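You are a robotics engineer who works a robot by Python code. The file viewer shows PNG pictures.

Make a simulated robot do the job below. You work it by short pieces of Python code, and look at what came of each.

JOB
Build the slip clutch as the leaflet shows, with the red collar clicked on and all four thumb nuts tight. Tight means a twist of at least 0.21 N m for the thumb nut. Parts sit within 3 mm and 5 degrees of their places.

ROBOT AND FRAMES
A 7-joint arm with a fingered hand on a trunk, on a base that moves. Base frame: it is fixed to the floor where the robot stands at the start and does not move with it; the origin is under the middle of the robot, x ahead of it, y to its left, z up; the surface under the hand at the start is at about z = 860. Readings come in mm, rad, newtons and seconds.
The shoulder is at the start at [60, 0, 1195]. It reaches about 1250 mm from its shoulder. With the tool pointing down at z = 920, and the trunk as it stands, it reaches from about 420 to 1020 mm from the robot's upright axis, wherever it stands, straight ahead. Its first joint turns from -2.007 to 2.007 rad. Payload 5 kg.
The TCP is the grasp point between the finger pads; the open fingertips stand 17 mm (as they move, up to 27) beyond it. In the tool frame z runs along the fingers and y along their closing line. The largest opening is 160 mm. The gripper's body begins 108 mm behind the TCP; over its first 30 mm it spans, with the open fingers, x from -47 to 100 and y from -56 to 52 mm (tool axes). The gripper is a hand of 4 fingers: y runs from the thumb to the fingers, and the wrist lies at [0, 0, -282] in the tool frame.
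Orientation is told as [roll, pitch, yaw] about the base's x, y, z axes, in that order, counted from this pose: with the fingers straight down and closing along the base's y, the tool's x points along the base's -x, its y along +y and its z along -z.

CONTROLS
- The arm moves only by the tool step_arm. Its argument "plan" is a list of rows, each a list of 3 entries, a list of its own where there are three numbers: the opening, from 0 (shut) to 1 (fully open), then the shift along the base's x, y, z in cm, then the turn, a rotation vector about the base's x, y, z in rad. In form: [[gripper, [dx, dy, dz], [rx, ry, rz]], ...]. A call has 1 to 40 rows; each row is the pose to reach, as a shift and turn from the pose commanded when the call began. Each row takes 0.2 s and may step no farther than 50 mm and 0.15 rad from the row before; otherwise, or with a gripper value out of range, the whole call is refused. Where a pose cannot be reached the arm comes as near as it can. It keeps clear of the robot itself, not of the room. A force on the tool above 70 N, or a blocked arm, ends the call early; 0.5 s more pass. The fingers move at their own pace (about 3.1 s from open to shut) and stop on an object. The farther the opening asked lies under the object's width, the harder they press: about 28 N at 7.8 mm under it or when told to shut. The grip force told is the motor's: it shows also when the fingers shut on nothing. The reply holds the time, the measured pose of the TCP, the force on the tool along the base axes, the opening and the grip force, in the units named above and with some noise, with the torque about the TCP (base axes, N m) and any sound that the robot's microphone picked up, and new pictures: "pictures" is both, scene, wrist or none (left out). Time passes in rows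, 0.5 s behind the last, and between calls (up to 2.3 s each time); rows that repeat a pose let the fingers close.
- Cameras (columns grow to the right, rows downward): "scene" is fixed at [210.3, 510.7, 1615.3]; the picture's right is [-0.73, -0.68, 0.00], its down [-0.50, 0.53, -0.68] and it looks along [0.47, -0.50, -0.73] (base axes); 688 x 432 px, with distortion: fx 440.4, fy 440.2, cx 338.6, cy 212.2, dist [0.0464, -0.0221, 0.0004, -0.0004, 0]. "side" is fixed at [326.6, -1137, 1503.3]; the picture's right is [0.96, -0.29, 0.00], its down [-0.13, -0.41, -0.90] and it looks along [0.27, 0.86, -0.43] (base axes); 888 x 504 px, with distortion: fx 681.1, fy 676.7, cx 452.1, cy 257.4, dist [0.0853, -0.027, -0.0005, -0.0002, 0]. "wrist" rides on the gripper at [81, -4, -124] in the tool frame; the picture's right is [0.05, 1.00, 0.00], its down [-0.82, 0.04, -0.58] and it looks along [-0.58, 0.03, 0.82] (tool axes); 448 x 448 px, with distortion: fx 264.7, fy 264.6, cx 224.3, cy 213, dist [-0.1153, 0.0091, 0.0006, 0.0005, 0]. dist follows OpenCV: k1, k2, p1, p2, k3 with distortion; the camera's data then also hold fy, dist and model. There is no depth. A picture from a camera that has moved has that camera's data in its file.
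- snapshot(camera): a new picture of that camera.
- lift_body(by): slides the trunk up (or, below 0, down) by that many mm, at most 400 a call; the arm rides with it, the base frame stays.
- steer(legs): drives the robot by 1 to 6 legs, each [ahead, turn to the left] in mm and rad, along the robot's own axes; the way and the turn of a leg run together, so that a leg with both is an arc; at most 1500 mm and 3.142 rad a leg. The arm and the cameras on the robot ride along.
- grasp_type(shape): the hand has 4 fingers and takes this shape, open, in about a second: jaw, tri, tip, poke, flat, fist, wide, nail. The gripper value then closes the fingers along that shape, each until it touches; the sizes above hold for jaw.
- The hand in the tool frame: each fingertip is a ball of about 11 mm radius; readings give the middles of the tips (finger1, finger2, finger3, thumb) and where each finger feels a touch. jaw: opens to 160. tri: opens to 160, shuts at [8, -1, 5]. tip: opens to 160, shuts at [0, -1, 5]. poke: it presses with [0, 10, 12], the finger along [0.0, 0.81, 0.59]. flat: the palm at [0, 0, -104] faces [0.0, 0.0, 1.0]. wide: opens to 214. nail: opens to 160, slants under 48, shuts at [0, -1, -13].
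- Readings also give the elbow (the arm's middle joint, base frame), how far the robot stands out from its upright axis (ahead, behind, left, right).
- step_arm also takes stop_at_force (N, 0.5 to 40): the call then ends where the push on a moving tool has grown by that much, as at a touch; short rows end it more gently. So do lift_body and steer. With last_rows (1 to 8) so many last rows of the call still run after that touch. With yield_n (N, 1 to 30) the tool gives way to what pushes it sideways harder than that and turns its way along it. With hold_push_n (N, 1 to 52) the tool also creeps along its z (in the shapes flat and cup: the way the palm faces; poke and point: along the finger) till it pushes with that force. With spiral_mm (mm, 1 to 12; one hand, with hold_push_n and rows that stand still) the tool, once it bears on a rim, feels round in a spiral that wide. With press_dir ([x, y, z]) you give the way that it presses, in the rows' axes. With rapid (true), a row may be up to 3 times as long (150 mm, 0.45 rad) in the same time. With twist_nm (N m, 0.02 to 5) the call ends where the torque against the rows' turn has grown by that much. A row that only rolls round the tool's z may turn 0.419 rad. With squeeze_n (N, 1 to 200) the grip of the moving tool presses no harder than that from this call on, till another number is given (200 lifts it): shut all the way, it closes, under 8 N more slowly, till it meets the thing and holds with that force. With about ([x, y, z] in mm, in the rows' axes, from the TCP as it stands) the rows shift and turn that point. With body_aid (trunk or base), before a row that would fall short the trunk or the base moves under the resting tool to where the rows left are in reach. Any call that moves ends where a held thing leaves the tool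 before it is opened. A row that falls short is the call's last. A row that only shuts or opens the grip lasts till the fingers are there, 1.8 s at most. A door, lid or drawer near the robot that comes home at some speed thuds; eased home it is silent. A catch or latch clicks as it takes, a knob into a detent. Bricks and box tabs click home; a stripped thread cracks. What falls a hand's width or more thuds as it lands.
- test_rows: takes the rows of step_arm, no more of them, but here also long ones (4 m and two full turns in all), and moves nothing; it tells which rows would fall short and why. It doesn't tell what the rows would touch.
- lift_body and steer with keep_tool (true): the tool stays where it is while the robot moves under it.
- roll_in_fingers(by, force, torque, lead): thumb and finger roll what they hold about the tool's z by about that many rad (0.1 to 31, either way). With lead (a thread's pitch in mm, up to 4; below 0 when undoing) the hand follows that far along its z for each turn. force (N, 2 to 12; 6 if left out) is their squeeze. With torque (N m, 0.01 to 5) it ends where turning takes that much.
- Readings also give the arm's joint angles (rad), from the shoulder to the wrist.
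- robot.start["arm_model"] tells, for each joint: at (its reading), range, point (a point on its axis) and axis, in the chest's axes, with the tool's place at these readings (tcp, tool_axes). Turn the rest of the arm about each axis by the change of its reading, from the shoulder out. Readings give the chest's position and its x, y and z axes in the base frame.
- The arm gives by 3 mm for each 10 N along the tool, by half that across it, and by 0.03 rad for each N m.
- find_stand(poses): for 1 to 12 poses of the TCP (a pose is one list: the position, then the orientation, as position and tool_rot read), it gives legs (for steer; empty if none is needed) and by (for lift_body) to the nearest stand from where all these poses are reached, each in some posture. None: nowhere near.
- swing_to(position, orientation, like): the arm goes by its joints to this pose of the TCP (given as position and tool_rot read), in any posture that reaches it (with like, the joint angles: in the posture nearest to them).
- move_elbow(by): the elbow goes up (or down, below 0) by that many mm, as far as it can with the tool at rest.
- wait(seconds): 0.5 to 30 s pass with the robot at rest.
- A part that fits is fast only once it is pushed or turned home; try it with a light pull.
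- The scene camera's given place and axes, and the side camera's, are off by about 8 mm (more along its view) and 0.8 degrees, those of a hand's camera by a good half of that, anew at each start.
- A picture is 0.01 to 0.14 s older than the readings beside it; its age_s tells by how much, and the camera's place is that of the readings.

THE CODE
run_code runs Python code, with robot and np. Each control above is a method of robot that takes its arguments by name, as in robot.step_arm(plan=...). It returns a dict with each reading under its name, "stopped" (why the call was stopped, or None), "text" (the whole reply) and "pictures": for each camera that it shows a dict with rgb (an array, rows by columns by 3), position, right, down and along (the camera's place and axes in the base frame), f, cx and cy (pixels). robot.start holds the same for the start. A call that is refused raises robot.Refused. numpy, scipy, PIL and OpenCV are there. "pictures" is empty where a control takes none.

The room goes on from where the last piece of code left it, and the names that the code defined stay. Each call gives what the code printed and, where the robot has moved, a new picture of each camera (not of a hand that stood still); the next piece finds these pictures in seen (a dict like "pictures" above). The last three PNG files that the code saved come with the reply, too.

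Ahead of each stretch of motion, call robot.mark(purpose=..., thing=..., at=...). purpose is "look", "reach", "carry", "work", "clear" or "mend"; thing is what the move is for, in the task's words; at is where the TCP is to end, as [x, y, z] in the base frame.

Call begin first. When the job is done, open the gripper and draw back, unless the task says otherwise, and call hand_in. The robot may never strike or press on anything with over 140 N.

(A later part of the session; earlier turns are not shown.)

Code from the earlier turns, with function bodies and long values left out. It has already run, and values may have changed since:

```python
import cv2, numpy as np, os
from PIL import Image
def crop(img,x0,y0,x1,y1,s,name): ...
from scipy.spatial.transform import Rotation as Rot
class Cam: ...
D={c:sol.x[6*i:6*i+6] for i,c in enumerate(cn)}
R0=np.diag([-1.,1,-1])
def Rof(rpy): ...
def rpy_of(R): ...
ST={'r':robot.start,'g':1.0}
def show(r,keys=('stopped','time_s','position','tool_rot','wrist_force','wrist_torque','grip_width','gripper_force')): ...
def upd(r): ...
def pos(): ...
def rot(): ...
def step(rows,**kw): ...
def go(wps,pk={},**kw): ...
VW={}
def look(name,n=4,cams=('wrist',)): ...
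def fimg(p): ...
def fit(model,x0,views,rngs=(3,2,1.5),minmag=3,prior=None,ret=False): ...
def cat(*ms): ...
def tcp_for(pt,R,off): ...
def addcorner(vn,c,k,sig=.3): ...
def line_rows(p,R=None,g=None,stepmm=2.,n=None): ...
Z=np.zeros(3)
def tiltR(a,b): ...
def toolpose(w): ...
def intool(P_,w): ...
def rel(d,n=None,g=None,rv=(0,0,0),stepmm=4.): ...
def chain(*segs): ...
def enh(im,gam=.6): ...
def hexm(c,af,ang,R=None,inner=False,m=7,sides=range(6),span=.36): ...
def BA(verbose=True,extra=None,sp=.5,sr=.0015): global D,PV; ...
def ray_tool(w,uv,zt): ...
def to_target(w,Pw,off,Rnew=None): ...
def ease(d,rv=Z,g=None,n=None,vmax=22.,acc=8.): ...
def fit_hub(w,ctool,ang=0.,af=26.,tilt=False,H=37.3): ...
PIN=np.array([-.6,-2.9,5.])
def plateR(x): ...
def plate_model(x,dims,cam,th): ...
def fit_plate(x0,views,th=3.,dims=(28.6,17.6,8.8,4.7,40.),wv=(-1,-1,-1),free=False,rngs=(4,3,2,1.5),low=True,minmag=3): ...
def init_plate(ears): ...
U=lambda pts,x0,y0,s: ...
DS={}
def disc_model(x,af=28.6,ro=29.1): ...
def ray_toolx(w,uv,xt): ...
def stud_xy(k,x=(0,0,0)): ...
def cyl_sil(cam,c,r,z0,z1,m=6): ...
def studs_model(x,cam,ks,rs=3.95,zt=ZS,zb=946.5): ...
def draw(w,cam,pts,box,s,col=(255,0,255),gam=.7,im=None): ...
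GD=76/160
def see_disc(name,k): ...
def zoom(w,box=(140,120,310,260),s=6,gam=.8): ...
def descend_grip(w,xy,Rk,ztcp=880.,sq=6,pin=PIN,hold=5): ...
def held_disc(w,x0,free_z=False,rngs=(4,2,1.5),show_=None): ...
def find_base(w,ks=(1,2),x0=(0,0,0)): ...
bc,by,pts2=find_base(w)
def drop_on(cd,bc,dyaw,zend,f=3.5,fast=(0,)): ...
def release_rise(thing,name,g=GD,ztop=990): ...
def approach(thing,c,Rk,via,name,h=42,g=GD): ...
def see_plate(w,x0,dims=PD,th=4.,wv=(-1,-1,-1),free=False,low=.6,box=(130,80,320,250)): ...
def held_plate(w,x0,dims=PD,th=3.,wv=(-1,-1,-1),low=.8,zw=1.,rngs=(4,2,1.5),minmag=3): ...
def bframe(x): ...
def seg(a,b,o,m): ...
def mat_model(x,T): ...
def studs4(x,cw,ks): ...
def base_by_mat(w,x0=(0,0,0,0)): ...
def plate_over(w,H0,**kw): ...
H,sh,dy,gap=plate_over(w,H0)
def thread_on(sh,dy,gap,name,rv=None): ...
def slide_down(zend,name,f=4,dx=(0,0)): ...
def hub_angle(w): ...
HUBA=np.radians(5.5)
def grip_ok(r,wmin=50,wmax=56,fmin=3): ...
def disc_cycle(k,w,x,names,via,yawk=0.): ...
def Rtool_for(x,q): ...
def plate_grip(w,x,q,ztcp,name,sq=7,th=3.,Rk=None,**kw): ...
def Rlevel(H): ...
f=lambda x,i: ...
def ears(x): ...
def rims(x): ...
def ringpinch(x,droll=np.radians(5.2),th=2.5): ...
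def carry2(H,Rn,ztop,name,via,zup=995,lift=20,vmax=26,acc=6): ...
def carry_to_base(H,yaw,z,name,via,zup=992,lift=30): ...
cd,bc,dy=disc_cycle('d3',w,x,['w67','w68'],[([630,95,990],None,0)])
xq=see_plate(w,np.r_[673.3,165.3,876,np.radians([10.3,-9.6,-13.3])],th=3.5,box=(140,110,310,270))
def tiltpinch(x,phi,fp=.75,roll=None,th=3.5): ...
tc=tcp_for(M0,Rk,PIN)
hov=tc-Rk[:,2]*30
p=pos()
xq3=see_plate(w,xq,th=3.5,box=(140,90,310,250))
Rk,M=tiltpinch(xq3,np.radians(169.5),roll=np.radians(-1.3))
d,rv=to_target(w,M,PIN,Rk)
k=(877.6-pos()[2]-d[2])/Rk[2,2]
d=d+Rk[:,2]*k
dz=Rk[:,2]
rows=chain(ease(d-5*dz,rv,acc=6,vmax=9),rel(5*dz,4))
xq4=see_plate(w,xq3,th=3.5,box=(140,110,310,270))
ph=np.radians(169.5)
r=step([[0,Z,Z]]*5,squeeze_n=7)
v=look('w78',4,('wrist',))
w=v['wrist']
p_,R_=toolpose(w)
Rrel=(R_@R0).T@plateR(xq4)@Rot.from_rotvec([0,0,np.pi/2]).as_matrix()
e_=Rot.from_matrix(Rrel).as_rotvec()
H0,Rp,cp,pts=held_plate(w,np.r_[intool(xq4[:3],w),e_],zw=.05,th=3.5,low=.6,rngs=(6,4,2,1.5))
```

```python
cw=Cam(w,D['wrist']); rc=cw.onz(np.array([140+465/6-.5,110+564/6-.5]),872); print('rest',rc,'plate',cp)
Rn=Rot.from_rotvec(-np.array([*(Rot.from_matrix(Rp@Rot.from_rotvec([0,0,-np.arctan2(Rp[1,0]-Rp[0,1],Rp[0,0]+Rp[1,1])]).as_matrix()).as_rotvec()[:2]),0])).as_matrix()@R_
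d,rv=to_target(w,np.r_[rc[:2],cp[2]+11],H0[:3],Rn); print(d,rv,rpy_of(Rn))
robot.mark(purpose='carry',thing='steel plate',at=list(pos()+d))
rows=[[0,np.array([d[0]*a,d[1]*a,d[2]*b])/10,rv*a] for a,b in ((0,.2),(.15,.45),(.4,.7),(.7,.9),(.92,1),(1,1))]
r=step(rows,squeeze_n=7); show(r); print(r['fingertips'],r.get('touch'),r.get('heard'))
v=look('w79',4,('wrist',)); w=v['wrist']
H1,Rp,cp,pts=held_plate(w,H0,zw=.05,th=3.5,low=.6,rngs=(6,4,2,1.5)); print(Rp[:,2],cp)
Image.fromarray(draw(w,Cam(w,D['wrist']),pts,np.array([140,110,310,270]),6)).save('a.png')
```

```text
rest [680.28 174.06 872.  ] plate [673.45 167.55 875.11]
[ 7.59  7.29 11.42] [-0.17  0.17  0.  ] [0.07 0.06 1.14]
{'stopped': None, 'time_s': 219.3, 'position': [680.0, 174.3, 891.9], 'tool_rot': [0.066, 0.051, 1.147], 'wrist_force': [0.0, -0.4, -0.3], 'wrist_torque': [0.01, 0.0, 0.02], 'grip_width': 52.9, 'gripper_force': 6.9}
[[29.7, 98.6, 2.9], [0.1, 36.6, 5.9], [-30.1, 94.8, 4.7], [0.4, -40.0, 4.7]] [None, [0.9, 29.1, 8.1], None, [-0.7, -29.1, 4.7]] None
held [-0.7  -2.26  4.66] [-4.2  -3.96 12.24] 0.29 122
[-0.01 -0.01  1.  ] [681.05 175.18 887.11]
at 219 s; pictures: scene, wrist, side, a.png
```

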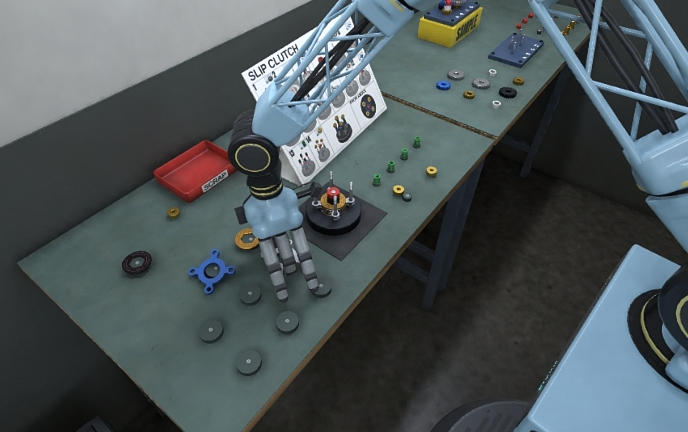

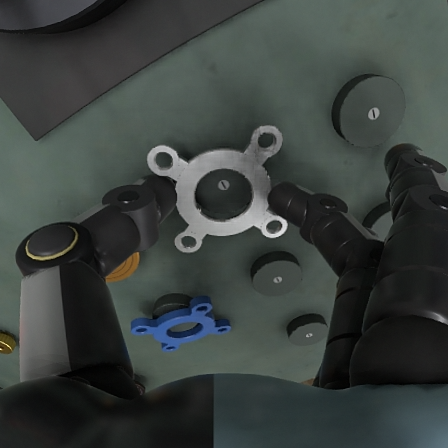

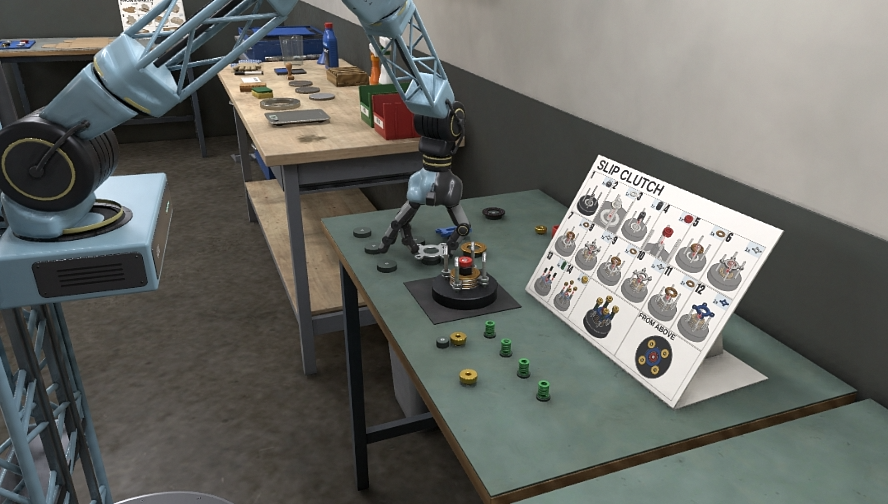

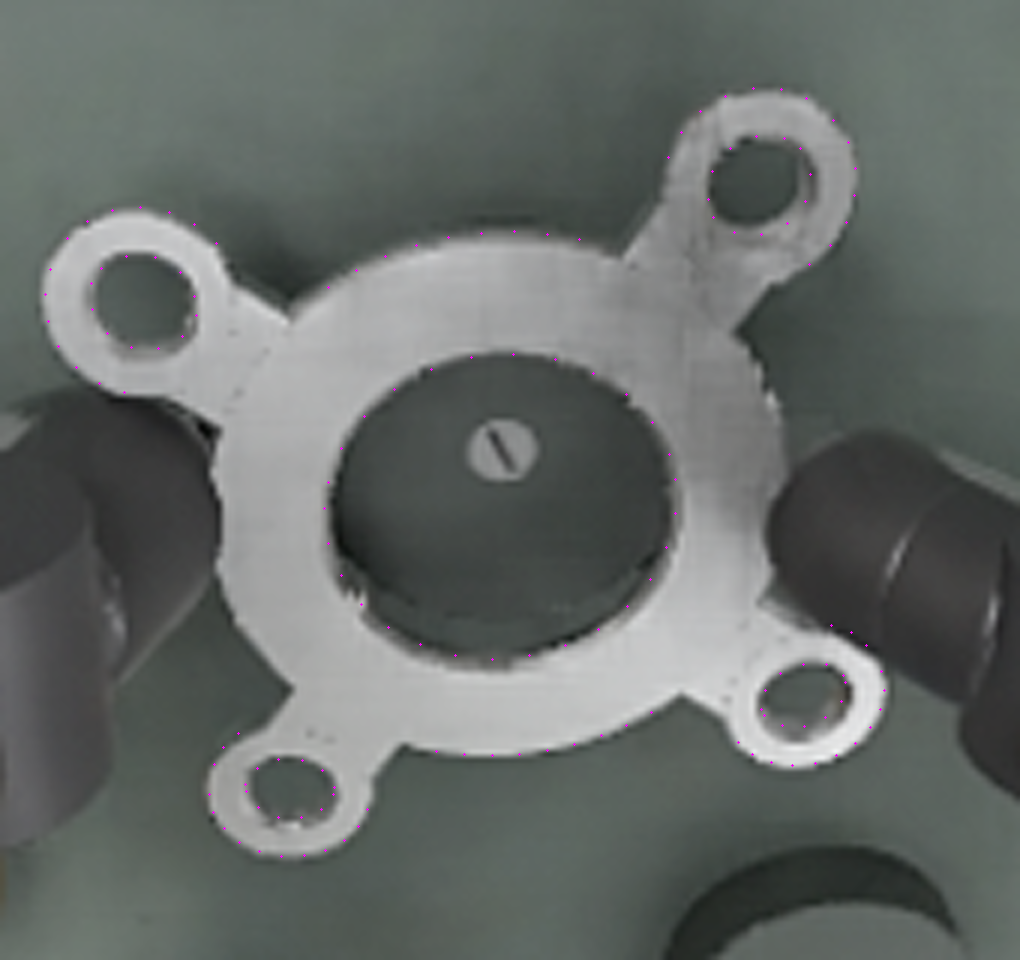

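```python
robot.mark(purpose='mend',thing='steel plate',at=[679.5,174,880.5])
rv=np.array([0,0,np.radians(-20)])
rows=chain(rel([-.8,-.8,-6],4,rv=rv),rel([0,0,-5.5],4))
r=step(rows,stop_at_force=3); show(r); print(r.get('touch'),r.get('heard'))
yaw=ST['r']['tool_rot'][2]+H1[5]; Rk=Rof([0,0,yaw])
cpl=pos()+rot()@H1[:3]; tc=tcp_for(np.r_[cpl[:2],875],Rk,PIN); tc[2]=880.2
d=tc-pos(); rv=Rot.from_matrix(Rk@rot().T).as_rotvec(); print(d,rv)
g=66/160
r=step([[g,Z,Z],[g,Z,Z],[g,(d*.5+[0,0,.7])/10,rv*.5],[g,d/10,rv],[g,d/10,rv]]); show(r); print(r['fingertips'],r.get('touch'),r.get('heard'))
v=look('w80',4,('wrist',)); w=v['wrist']
xl=see_plate(w,np.r_[cpl[:2],875.5,0,0,yaw],th=3.5,box=(140,110,310,270)); print(intool(xl[:3],w),np.degrees(yaw))
```

```text
{'stopped': "stopped in row 8: the force on the tool changed by as much as was asked; the commanded pose now lies on the row's line, as far along as the tool got", 'time_s': 221.6, 'position': [677.9, 174.0, 881.4], 'tool_rot': [0.064, 0.049, 0.801], 'wrist_force': [1.2, -0.4, -0.6], 'wrist_torque': [-0.04, -0.04, -0.01], 'grip_width': 52.9, 'gripper_force': 6.9}
[None, [1.1, 29.4, 7.2], None, [-2.3, -32.9, 6.9]] None
[-1.05 -0.01 -1.2 ] [-0.   -0.08  0.22]
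{'stopped': None, 'time_s': 223.9, 'position': [676.0, 173.3, 879.2], 'tool_rot': [-0.001, 0.004, 1.012], 'wrist_force': [0.6, 0.5, 0.0], 'wrist_torque': [0.04, -0.02, -0.03], 'grip_width': 66.3, 'gripper_force': 0.0}
[[30.3, 122.1, -12.0], [0.5, 43.9, 7.7], [-29.7, 117.6, -9.4], [0.3, -46.0, 5.0]] None None
plate [679.82 173.99 875.87] [ 0.01 -0.31 57.84] [] 0.27 128
[-1.02 -2.31  2.81] 58.13882497357255
at 224 s; pictures: scene, wrist, side, a.png
```

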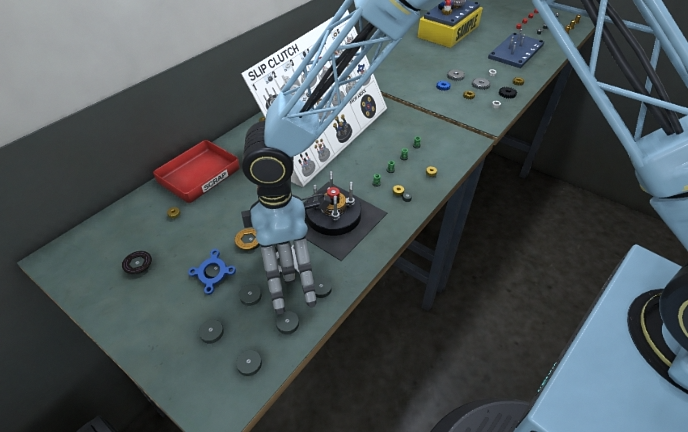

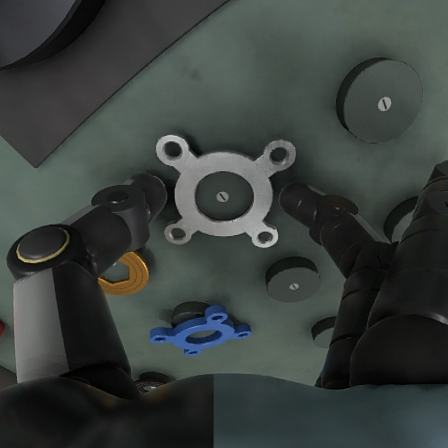

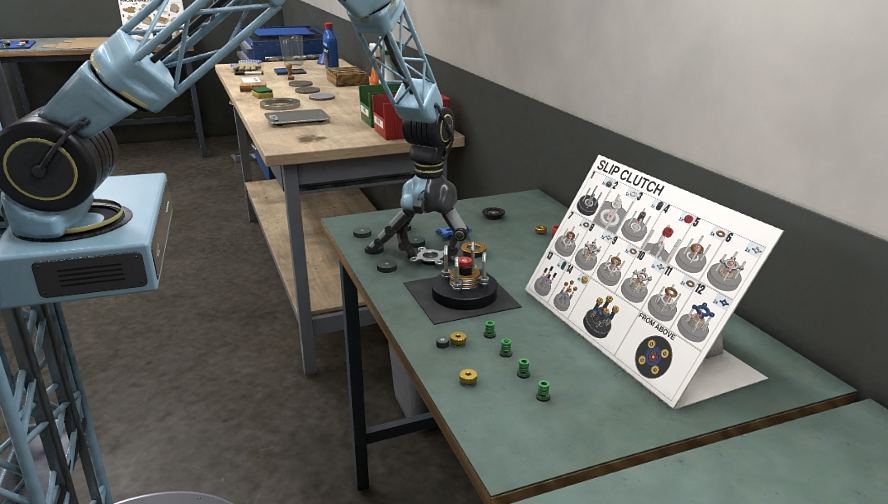

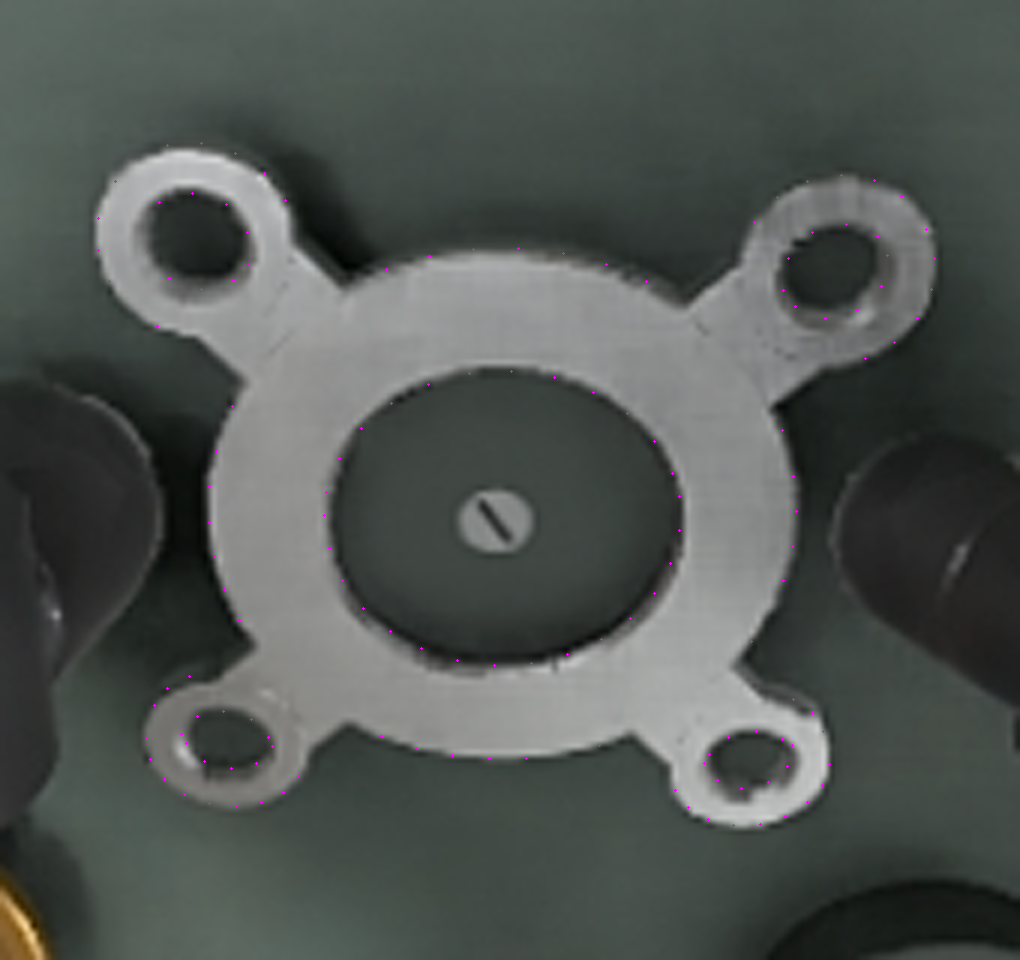

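```python
r=step([[0,Z,Z]]*4,squeeze_n=8); show(r); print(r['fingertips'],r.get('touch'))
grip_ok(r)
t=r['touch']; ft=r['fingertips']; print('below equator',t[1][2]-ft[1][2],t[3][2]-ft[3][2])
assert t[1][2]-ft[1][2]<1.2 and t[3][2]-ft[3][2]<1.2
w=look('w81',4,('wrist',))['wrist']
H0,Rp,cp,pts=held_plate(w,np.r_[intool(xl[:3],w),0,0,0],zw=.1,th=3.5,low=.6,rngs=(6,4,2,1.5))
robot.mark(purpose='carry',thing='steel plate',at=[701,0,915])
Rn=Rlevel(H0); print(rpy_of(Rn))
w=carry2(H0,Rn,971,'w82',[([688,110,992],Rof([0,0,.45]),0)],lift=30)
H2,sh,dy,gap=plate_over(w,H0,th=3.5,low=.6,zw=.3)
crop(VW['w82']['side']['rgb'],425,200,510,310,9,'b.png')
```

```text
{'stopped': None, 'time_s': 226.0, 'position': [676.1, 173.3, 879.1], 'tool_rot': [0.0, 0.003, 1.011], 'wrist_force': [-0.3, 1.1, -0.2], 'wrist_torque': [-0.02, 0.0, 0.05], 'grip_width': 52.4, 'gripper_force': 8.0}
[[30.9, 106.3, -0.7], [0.2, 35.8, 6.3], [-29.7, 96.5, 3.9], [0.8, -39.1, 4.5]] [None, [0.0, 27.8, 5.7], None, [0.6, -28.4, 4.3]]
below equator -0.5999999999999996 -0.20000000000000018
held [-1.05 -2.22  2.65] [-0.38 -0.15  0.08] 0.33 134
[0.01 0.   0.08]
{'stopped': None, 'time_s': 229.8, 'position': [700.9, -0.2, 974.6], 'tool_rot': [0.003, 0.0, 0.09], 'wrist_force': [-0.4, 0.0, -0.9], 'wrist_torque': [0.0, 0.02, 0.0], 'grip_width': 52.4, 'gripper_force': 8.3}
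[700.87  -0.15 973.66] [None, [-0.2, 27.1, 6.1], None, [-0.2, -29.3, 4.7]] None
held [-1.2  -2.61  2.99] [ 0.07 -0.27 -0.01] 0.35 122
mat [-0.45 -0.38  0.15] -0.01 0.12 80
plate centre [702.93  -2.19 971.54] base [701.25  -2.83] shift [-1.68 -0.65] dyaw -0.16 normal [-0. -0.  1.] gap 6.839930583328737
at 230 s; pictures: scene, wrist, side, a.png, b.png
```

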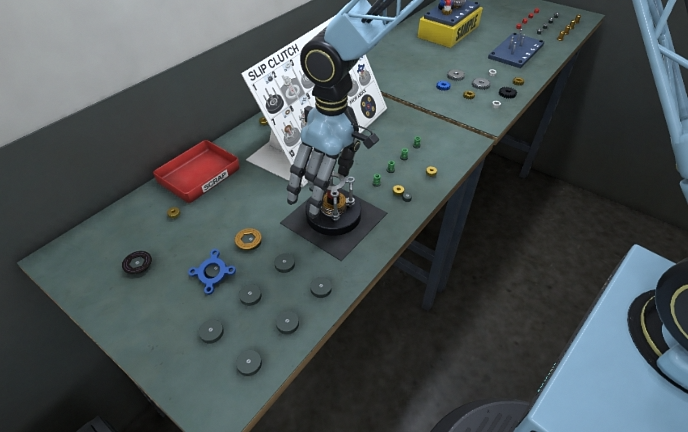

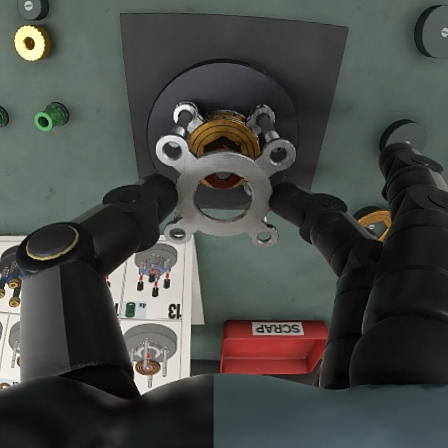

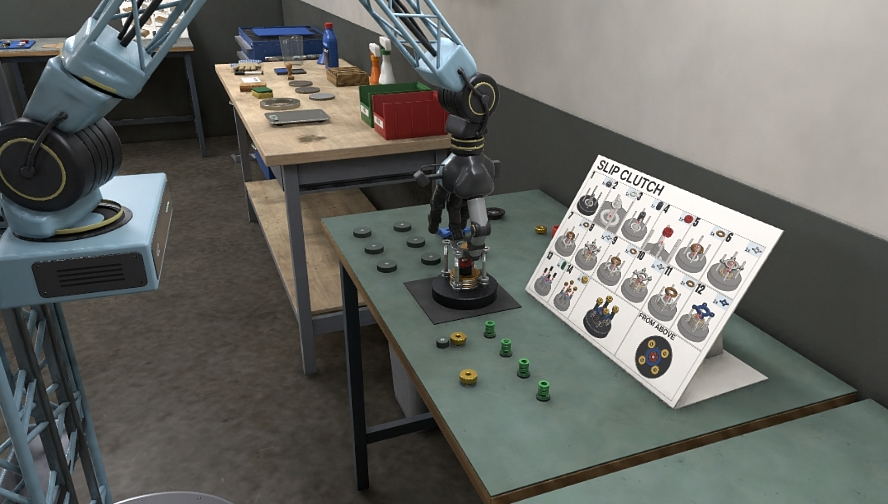

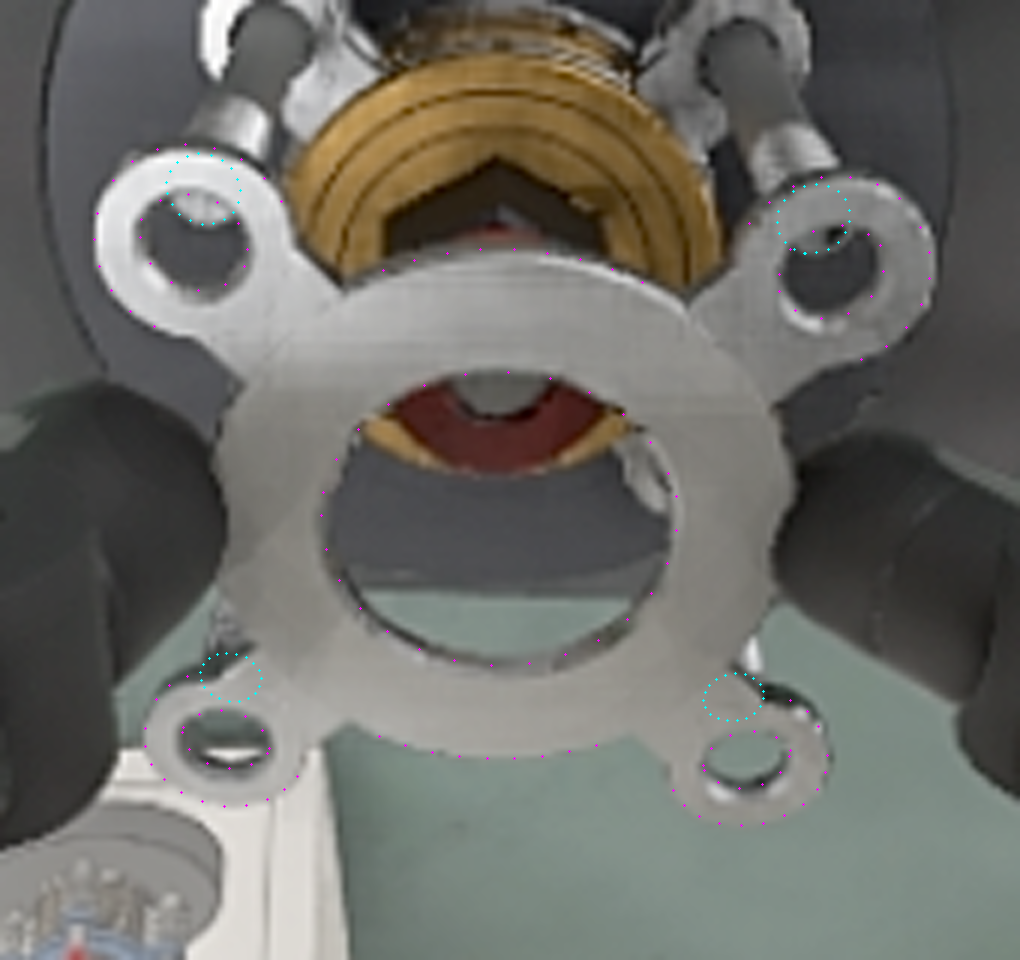

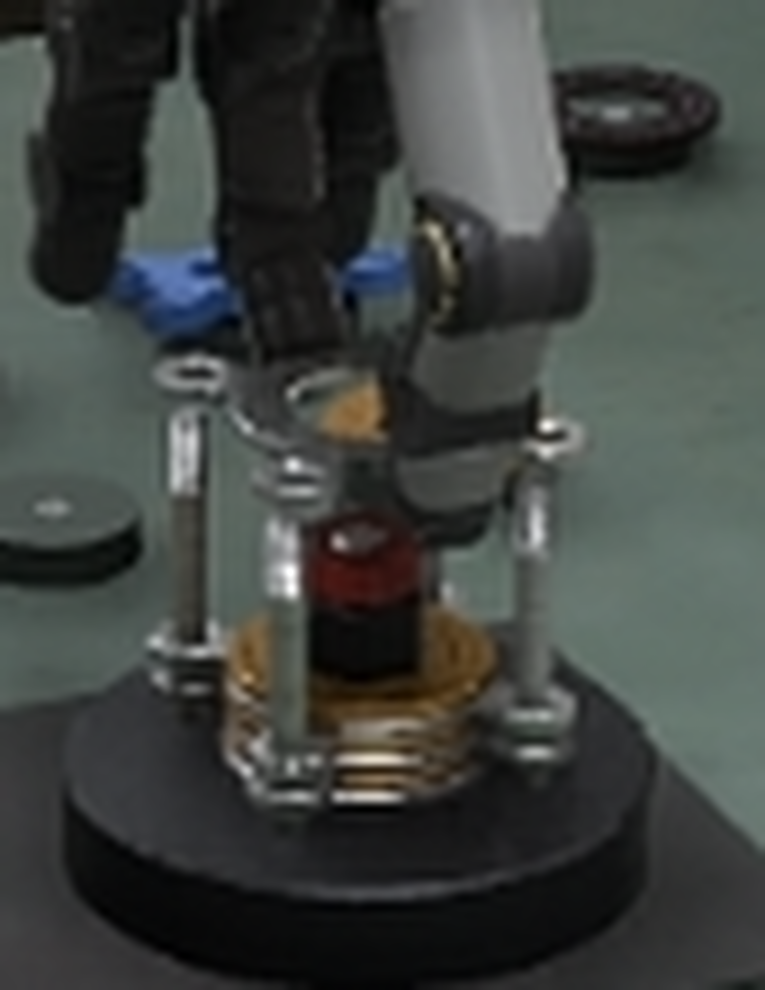

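```python
r=thread_on(sh,dy,gap,'w83')
```

```text
{'stopped': None, 'time_s': 231.7, 'position': [700.3, -0.6, 959.4], 'tool_rot': [0.004, 0.002, 0.08], 'wrist_force': [-1.6, -0.5, -1.0], 'wrist_torque': [-0.03, 0.01, 0.02], 'grip_width': 51.8, 'gripper_force': 7.6}
[None, [-0.2, 28.5, 6.0], None, [-0.2, -29.7, 3.9]] None
at 232 s; pictures: scene, wrist, side, a.png, b.png
```

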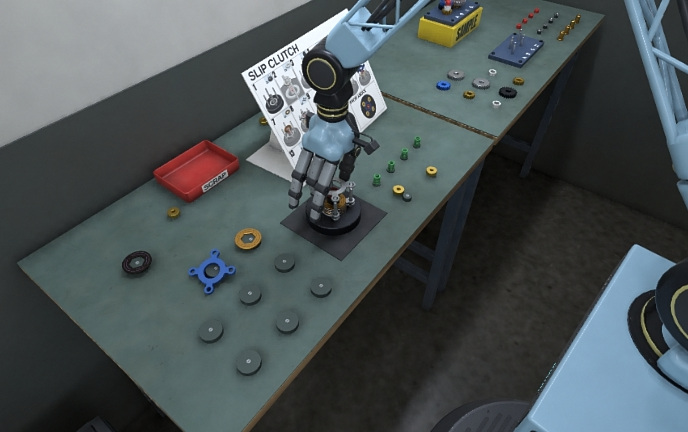

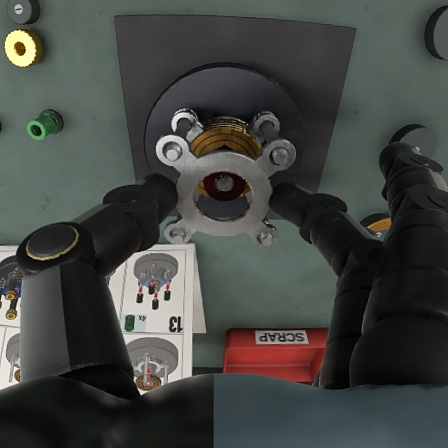

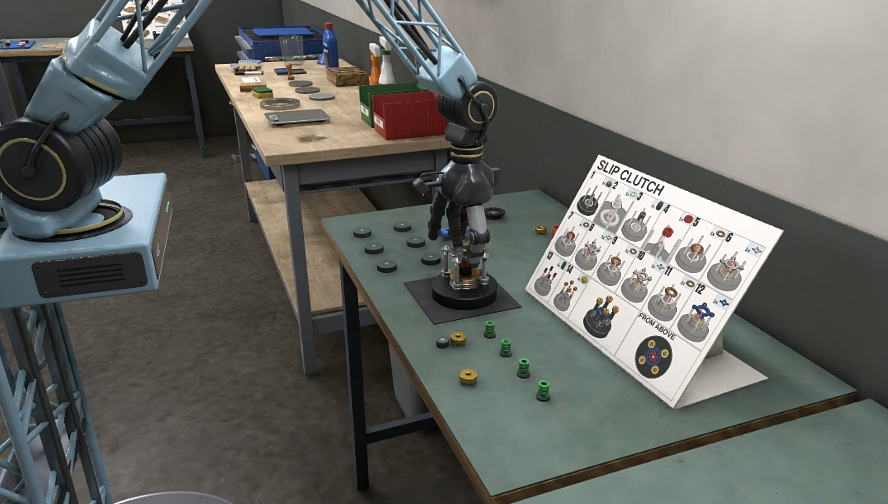

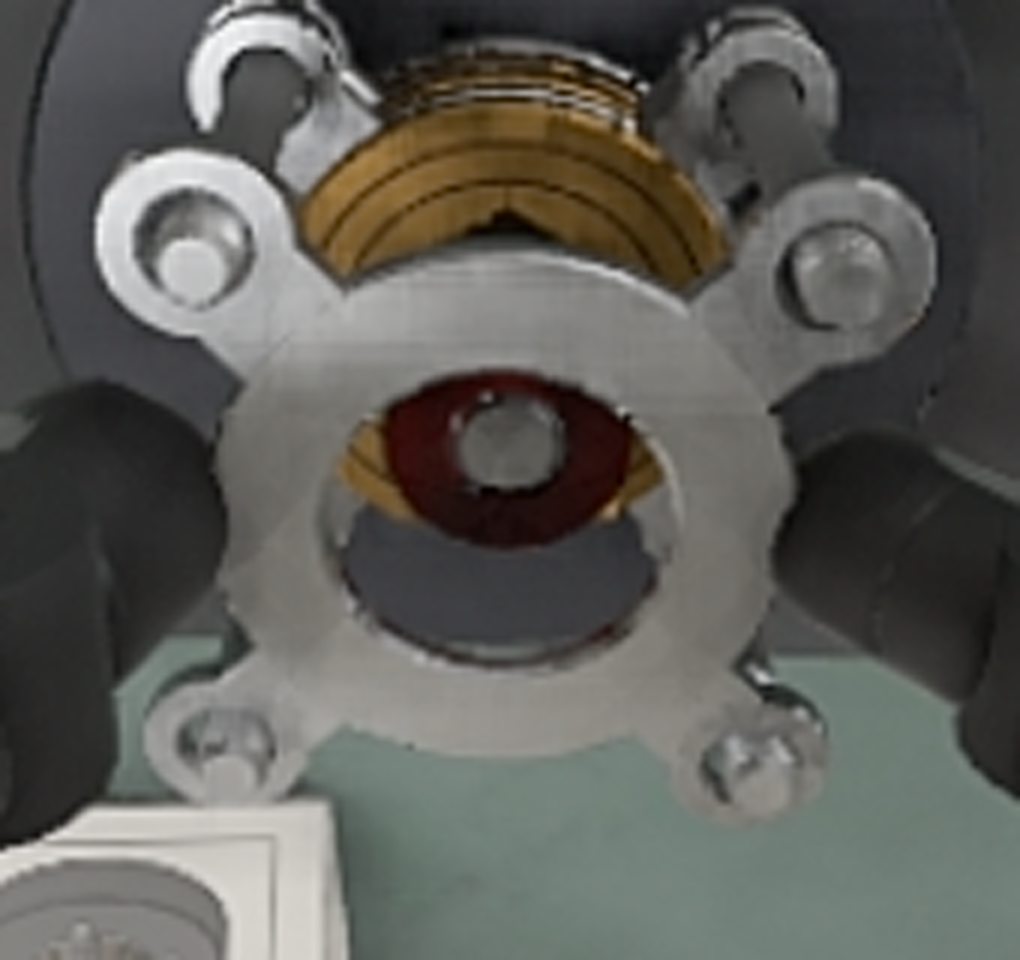

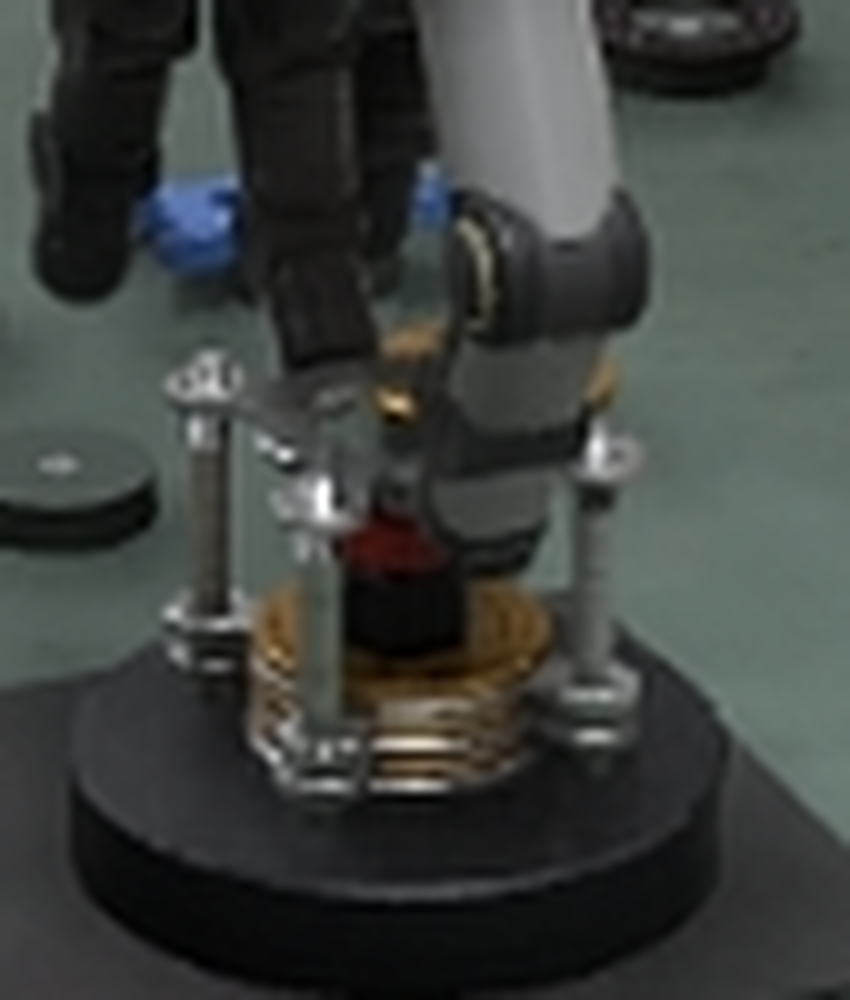

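```python
r=slide_down(918,'w84')
assert pos()[2]<923
w=release_rise('steel plate','w85')
# last disc, from several earlier views
def fit_disc_in(w,x0):
    cw=Cam(w,D['wrist']); z=875.2
    P_,T_,O_=disc_model(np.r_[x0[0],x0[1],z,0,0,x0[2]]); fac0=((cw.C-P_)*O_).sum(1)>0
    def f(x,i):
        P_,T_,O_=disc_model(np.r_[x[0],x[1],z,0,0,x[2]],28.8,28.8); return P_-np.outer(fac0*2.2,[0,0,1]),T_,O_,(-1,0,1)
    x,e,n=fit(f,x0,[(fimg(w),cw)],(4,3,1.5)); print(x[:2],np.degrees(x[2]),e,n); return x,f(x,0)[0]
for nm in ['w71','w72','w73','w74','w75']:
    xd,pts=fit_disc_in(VW[nm]['wrist'],[782.2,185.3,np.radians(-13.8)])
ww=VW['w75']['wrist']; Image.fromarray(draw(ww,Cam(ww,D['wrist']),pts,np.array([205,260,305,340]),8)).save('c.png')
```

```text
{'stopped': None, 'time_s': 234.4, 'position': [700.1, -0.3, 918.5], 'tool_rot': [0.004, 0.0, 0.08], 'wrist_force': [-1.2, 0.0, 1.4], 'wrist_torque': [-0.01, -0.01, 0.01], 'grip_width': 51.8, 'gripper_force': 8.3}
[None, [0.6, 28.7, 5.5], None, [0.2, -28.0, 3.6]] None
{'stopped': None, 'time_s': 237.0, 'position': [701.6, -1.2, 990.3], 'tool_rot': [0.004, 0.0, 0.08], 'wrist_force': [0.2, 0.2, -0.3], 'wrist_torque': [0.01, -0.01, -0.04], 'grip_width': 74.7, 'gripper_force': 0.1}
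None
[783.99 184.15] -8.225007487652974 0.10965209475696461 90
[783.46 184.57] -9.941856633360377 0.17893652095303691 87
[783.26 184.23] -9.111001809786897 0.16354980555974466 87
[779.82 184.8 ] -8.627549252708532 0.1964256142496994 90
[783.12 185.05] -8.75436769382415 0.17536918238474905 89
at 237 s; pictures: scene, wrist, side, a.png, b.png, c.png
```

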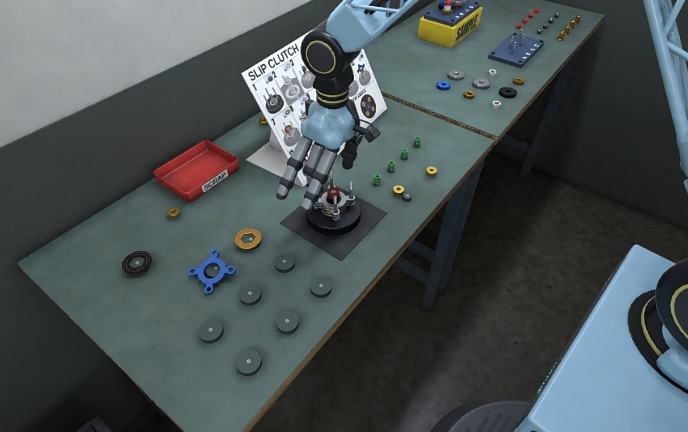

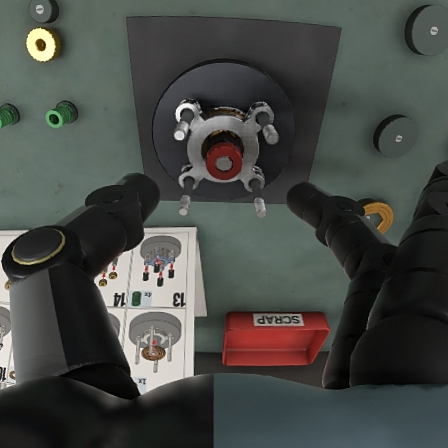

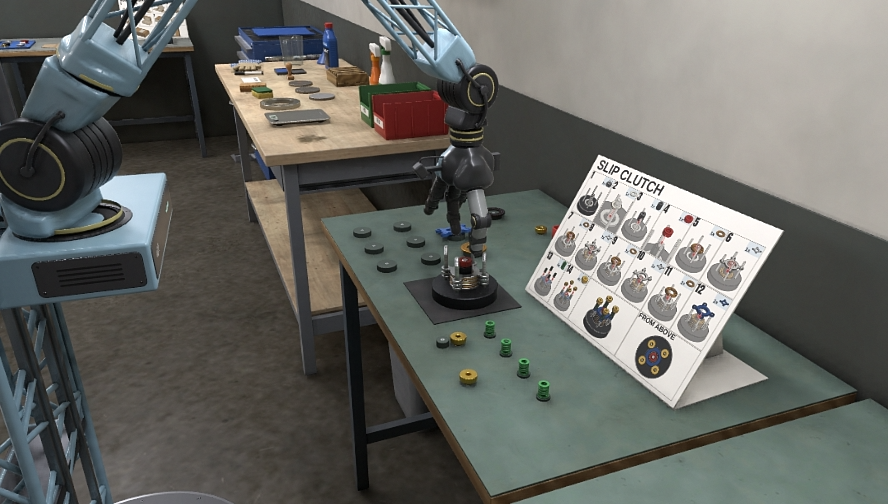

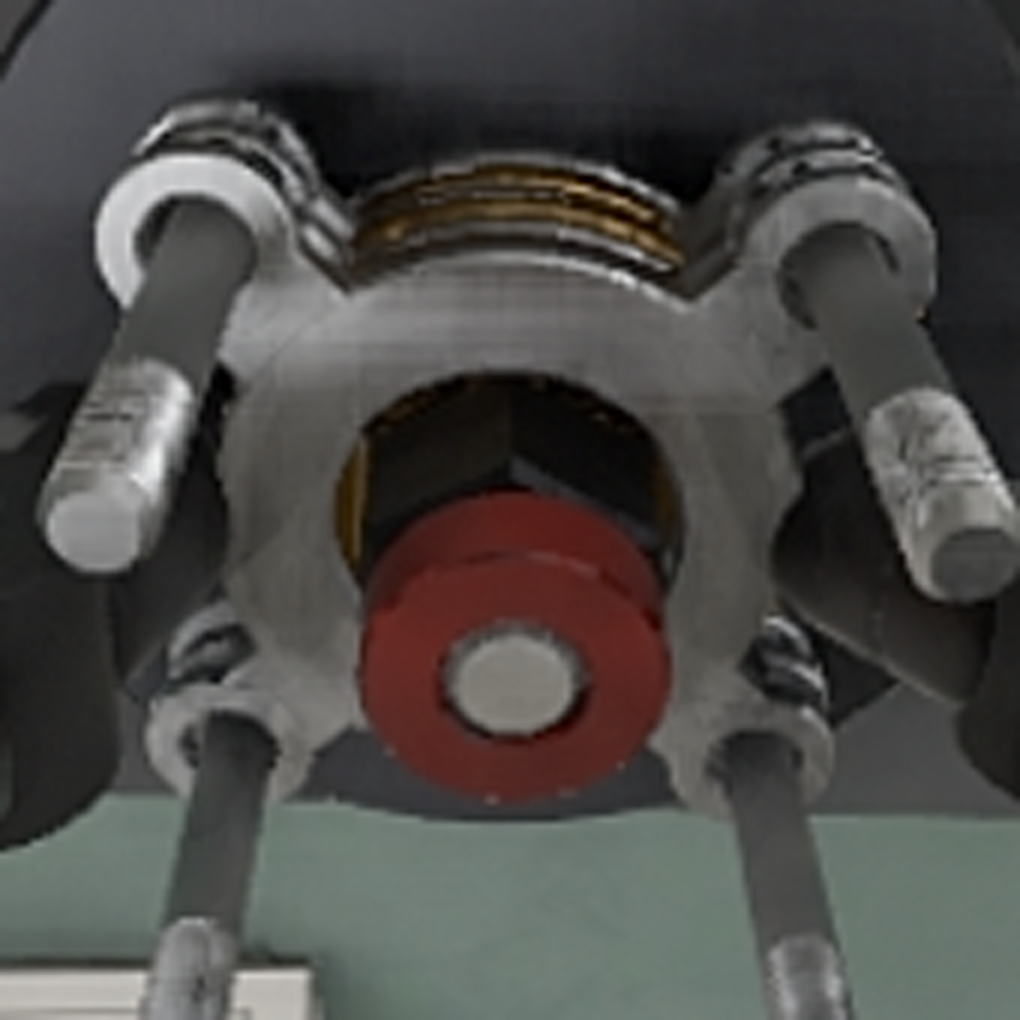

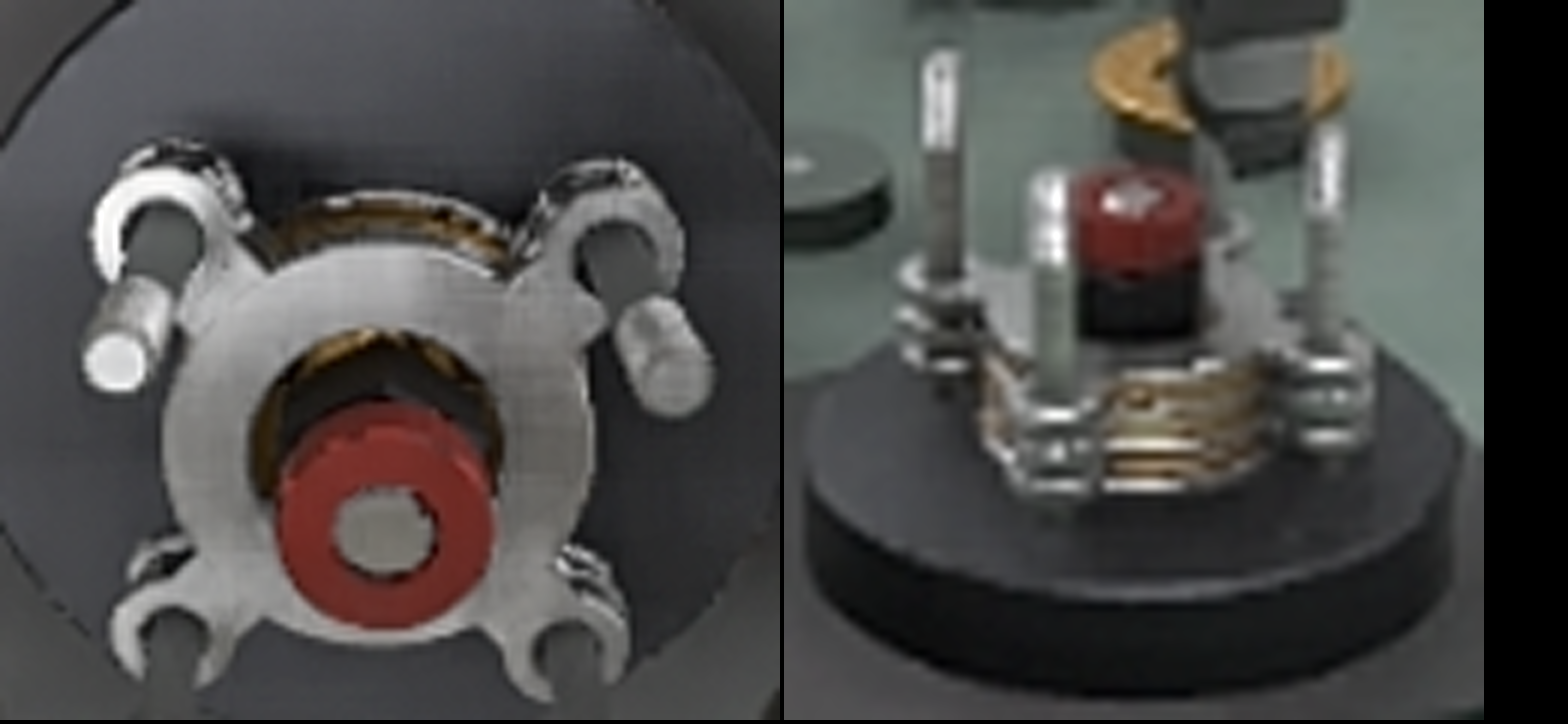

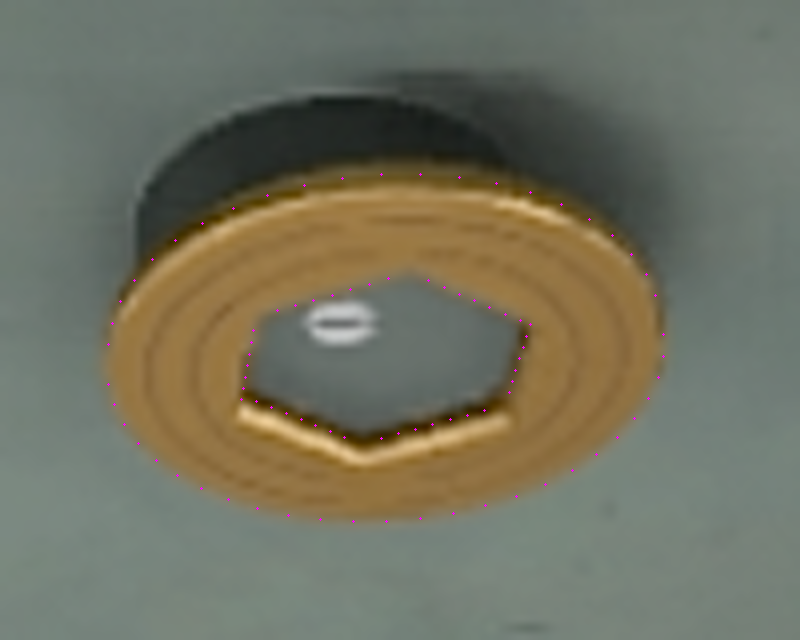

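```python
DS['d1']=np.array([783,184.5,875.1,0,0,np.radians(-69)])
Rk=Rof([0,0,DS['d1'][5]])
w=approach('friction disc',[783,184.5,875],Rk,[([745,100,990],Rof([0,0,-.55]),GD)],'w86')
w,x=see_disc('w86','d1')
```

```text
{'stopped': None, 'time_s': 240.4, 'position': [784.2, 188.1, 922.3], 'tool_rot': [0.002, 0.004, -1.199], 'wrist_force': [0.3, 0.2, 0.5], 'wrist_torque': [0.0, -0.03, 0.01], 'grip_width': 74.8, 'gripper_force': 0.0}
d1 [779.29 184.52] -68.88572514176472 [29.09 28.88] 0.14 90
at 240 s; pictures: scene, wrist, side, a.png
```

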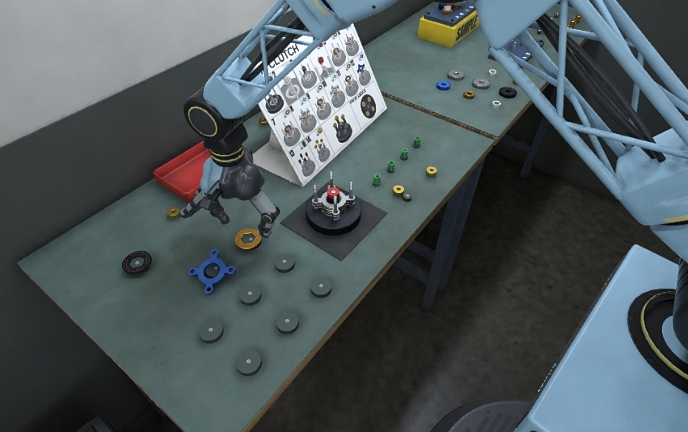

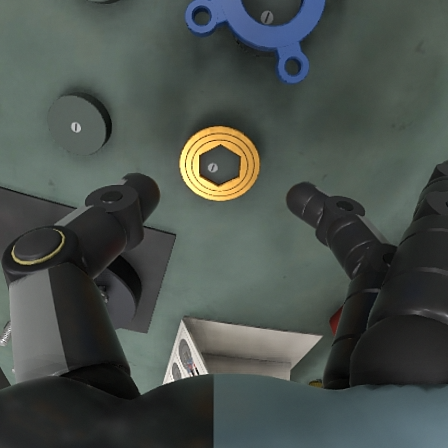

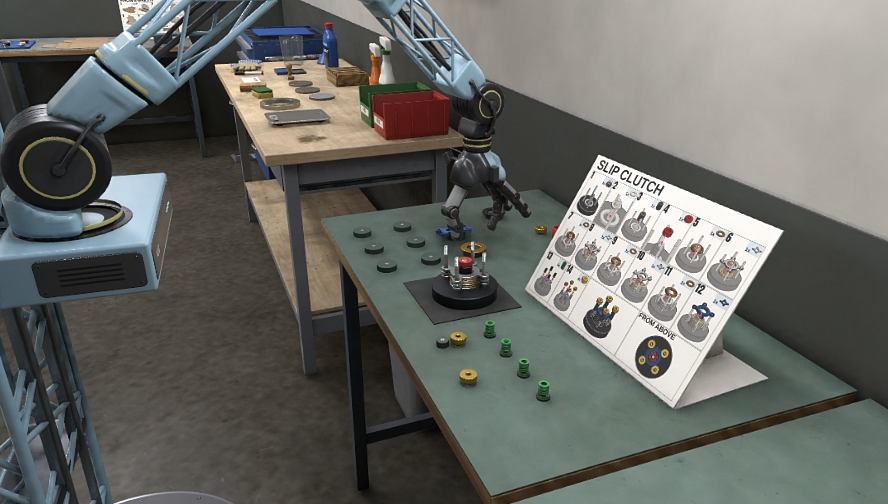

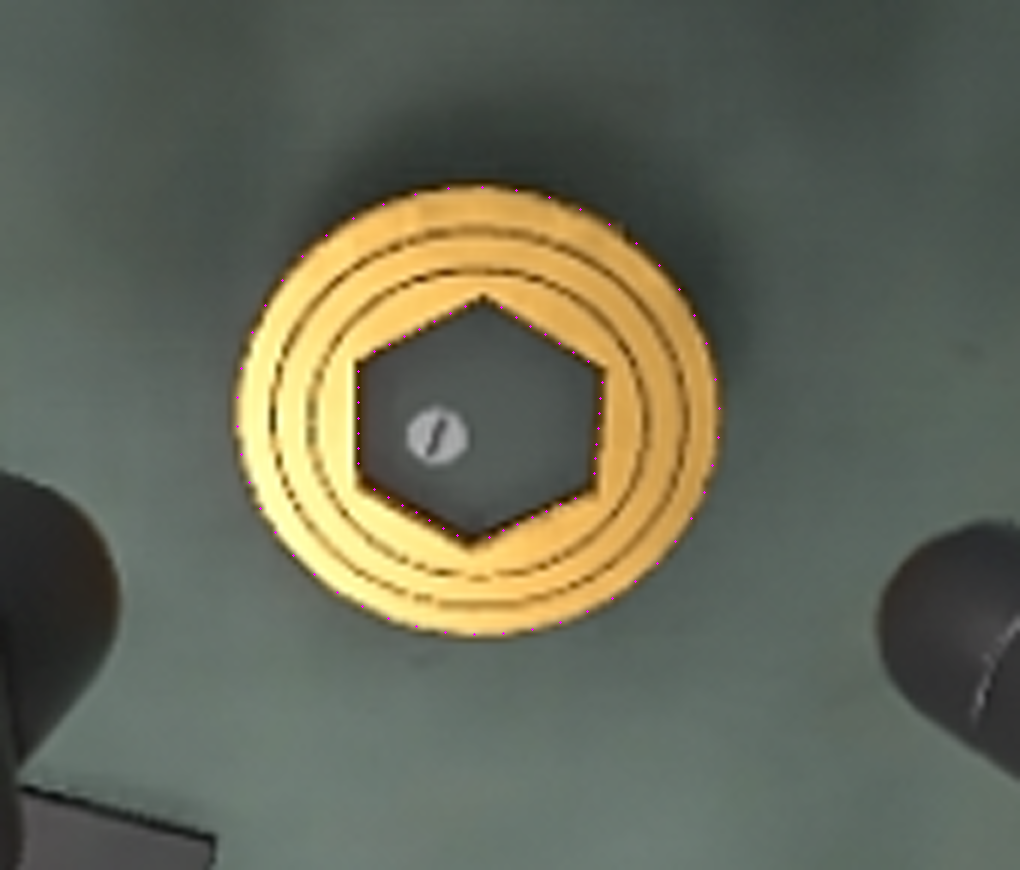

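```python
r=descend_grip(w,x[:2],Rof([0,0,x[2]]),ztcp=879.7)
grip_ok(r); t=r['touch']; ft=r['fingertips']; print('below equator',t[1][2]-ft[1][2],t[3][2]-ft[3][2])
assert t[1][2]-ft[1][2]<1.5 and t[3][2]-ft[3][2]<1.5
w=look('w87',3,('wrist',))['wrist']
ct=intool([x[0],x[1],875.1],w); H0=held_disc(w,np.r_[ct,0,0,0])[0]
robot.mark(purpose='carry',thing='friction disc',at=[701,0,922])
w=carry_to_base(H0,HUBA-H0[5],957,'w88',[([750,110,990],Rof([0,0,-.5]),0)])
H,Rd,cd,pts=held_disc(w,H0); bc,by,pts2=find_base(w); base_by_mat(w); dy=HUBA-(rpy_of(toolpose(w)[1])[2]+H[5]); print(cd,bc,np.degrees(dy))
Image.fromarray(draw(w,Cam(w,D['wrist']),np.r_[pts,pts2],np.array([140,100,310,260]),6)).save('a.png')
```

```text
move [ -2.13  -1.18 -42.08] [-0.01 -0.   -0.  ]
{'stopped': None, 'time_s': 243.8, 'position': [783.2, 185.1, 881.6], 'tool_rot': [0.004, -0.004, -1.199], 'wrist_force': [-0.4, -0.6, 0.1], 'wrist_torque': [-0.04, 0.02, -0.04], 'grip_width': 51.9, 'gripper_force': 6.5}
[[30.3, 102.0, 1.8], [-0.3, 36.7, 5.6], [-29.9, 99.9, 3.1], [-0.2, -38.5, 3.8]] [None, [0.2, 29.0, 6.4], None, [0.3, -29.6, 3.5]]
below equator 0.8000000000000007 -0.2999999999999998
held [ 0.64 -2.46  4.65] [-0.46 -0.21  0.5 ] 0.18 91
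{'stopped': 'stopped in row 15: the held thing left the tool; the commanded pose is now the measured one', 'time_s': 247.1, 'position': [702.2, 3.9, 981.5], 'tool_rot': [-0.006, -0.003, 0.066], 'wrist_force': [0.7, -0.5, -0.8], 'wrist_torque': [0.01, 0.01, -0.01], 'grip_width': 30.7, 'gripper_force': 0.1}
Traceback (most recent call last):
  File "code101", line 8, in <module>
    w=carry_to_base(H0,HUBA-H0[5],957,'w88',[([750,110,990],Rof([0,0,-.5]),0)])
  File "code81", line 7, in carry_to_base
    if r['stopped']: show(r); raise Exception(r['stopped'])
                              ^^^^^^^^^^^^^^^^^^^^^^^^^^^^^
Exception: stopped in row 15: the held thing left the tool; the commanded pose is now the measured one
at 247 s; pictures: scene, wrist, side
```

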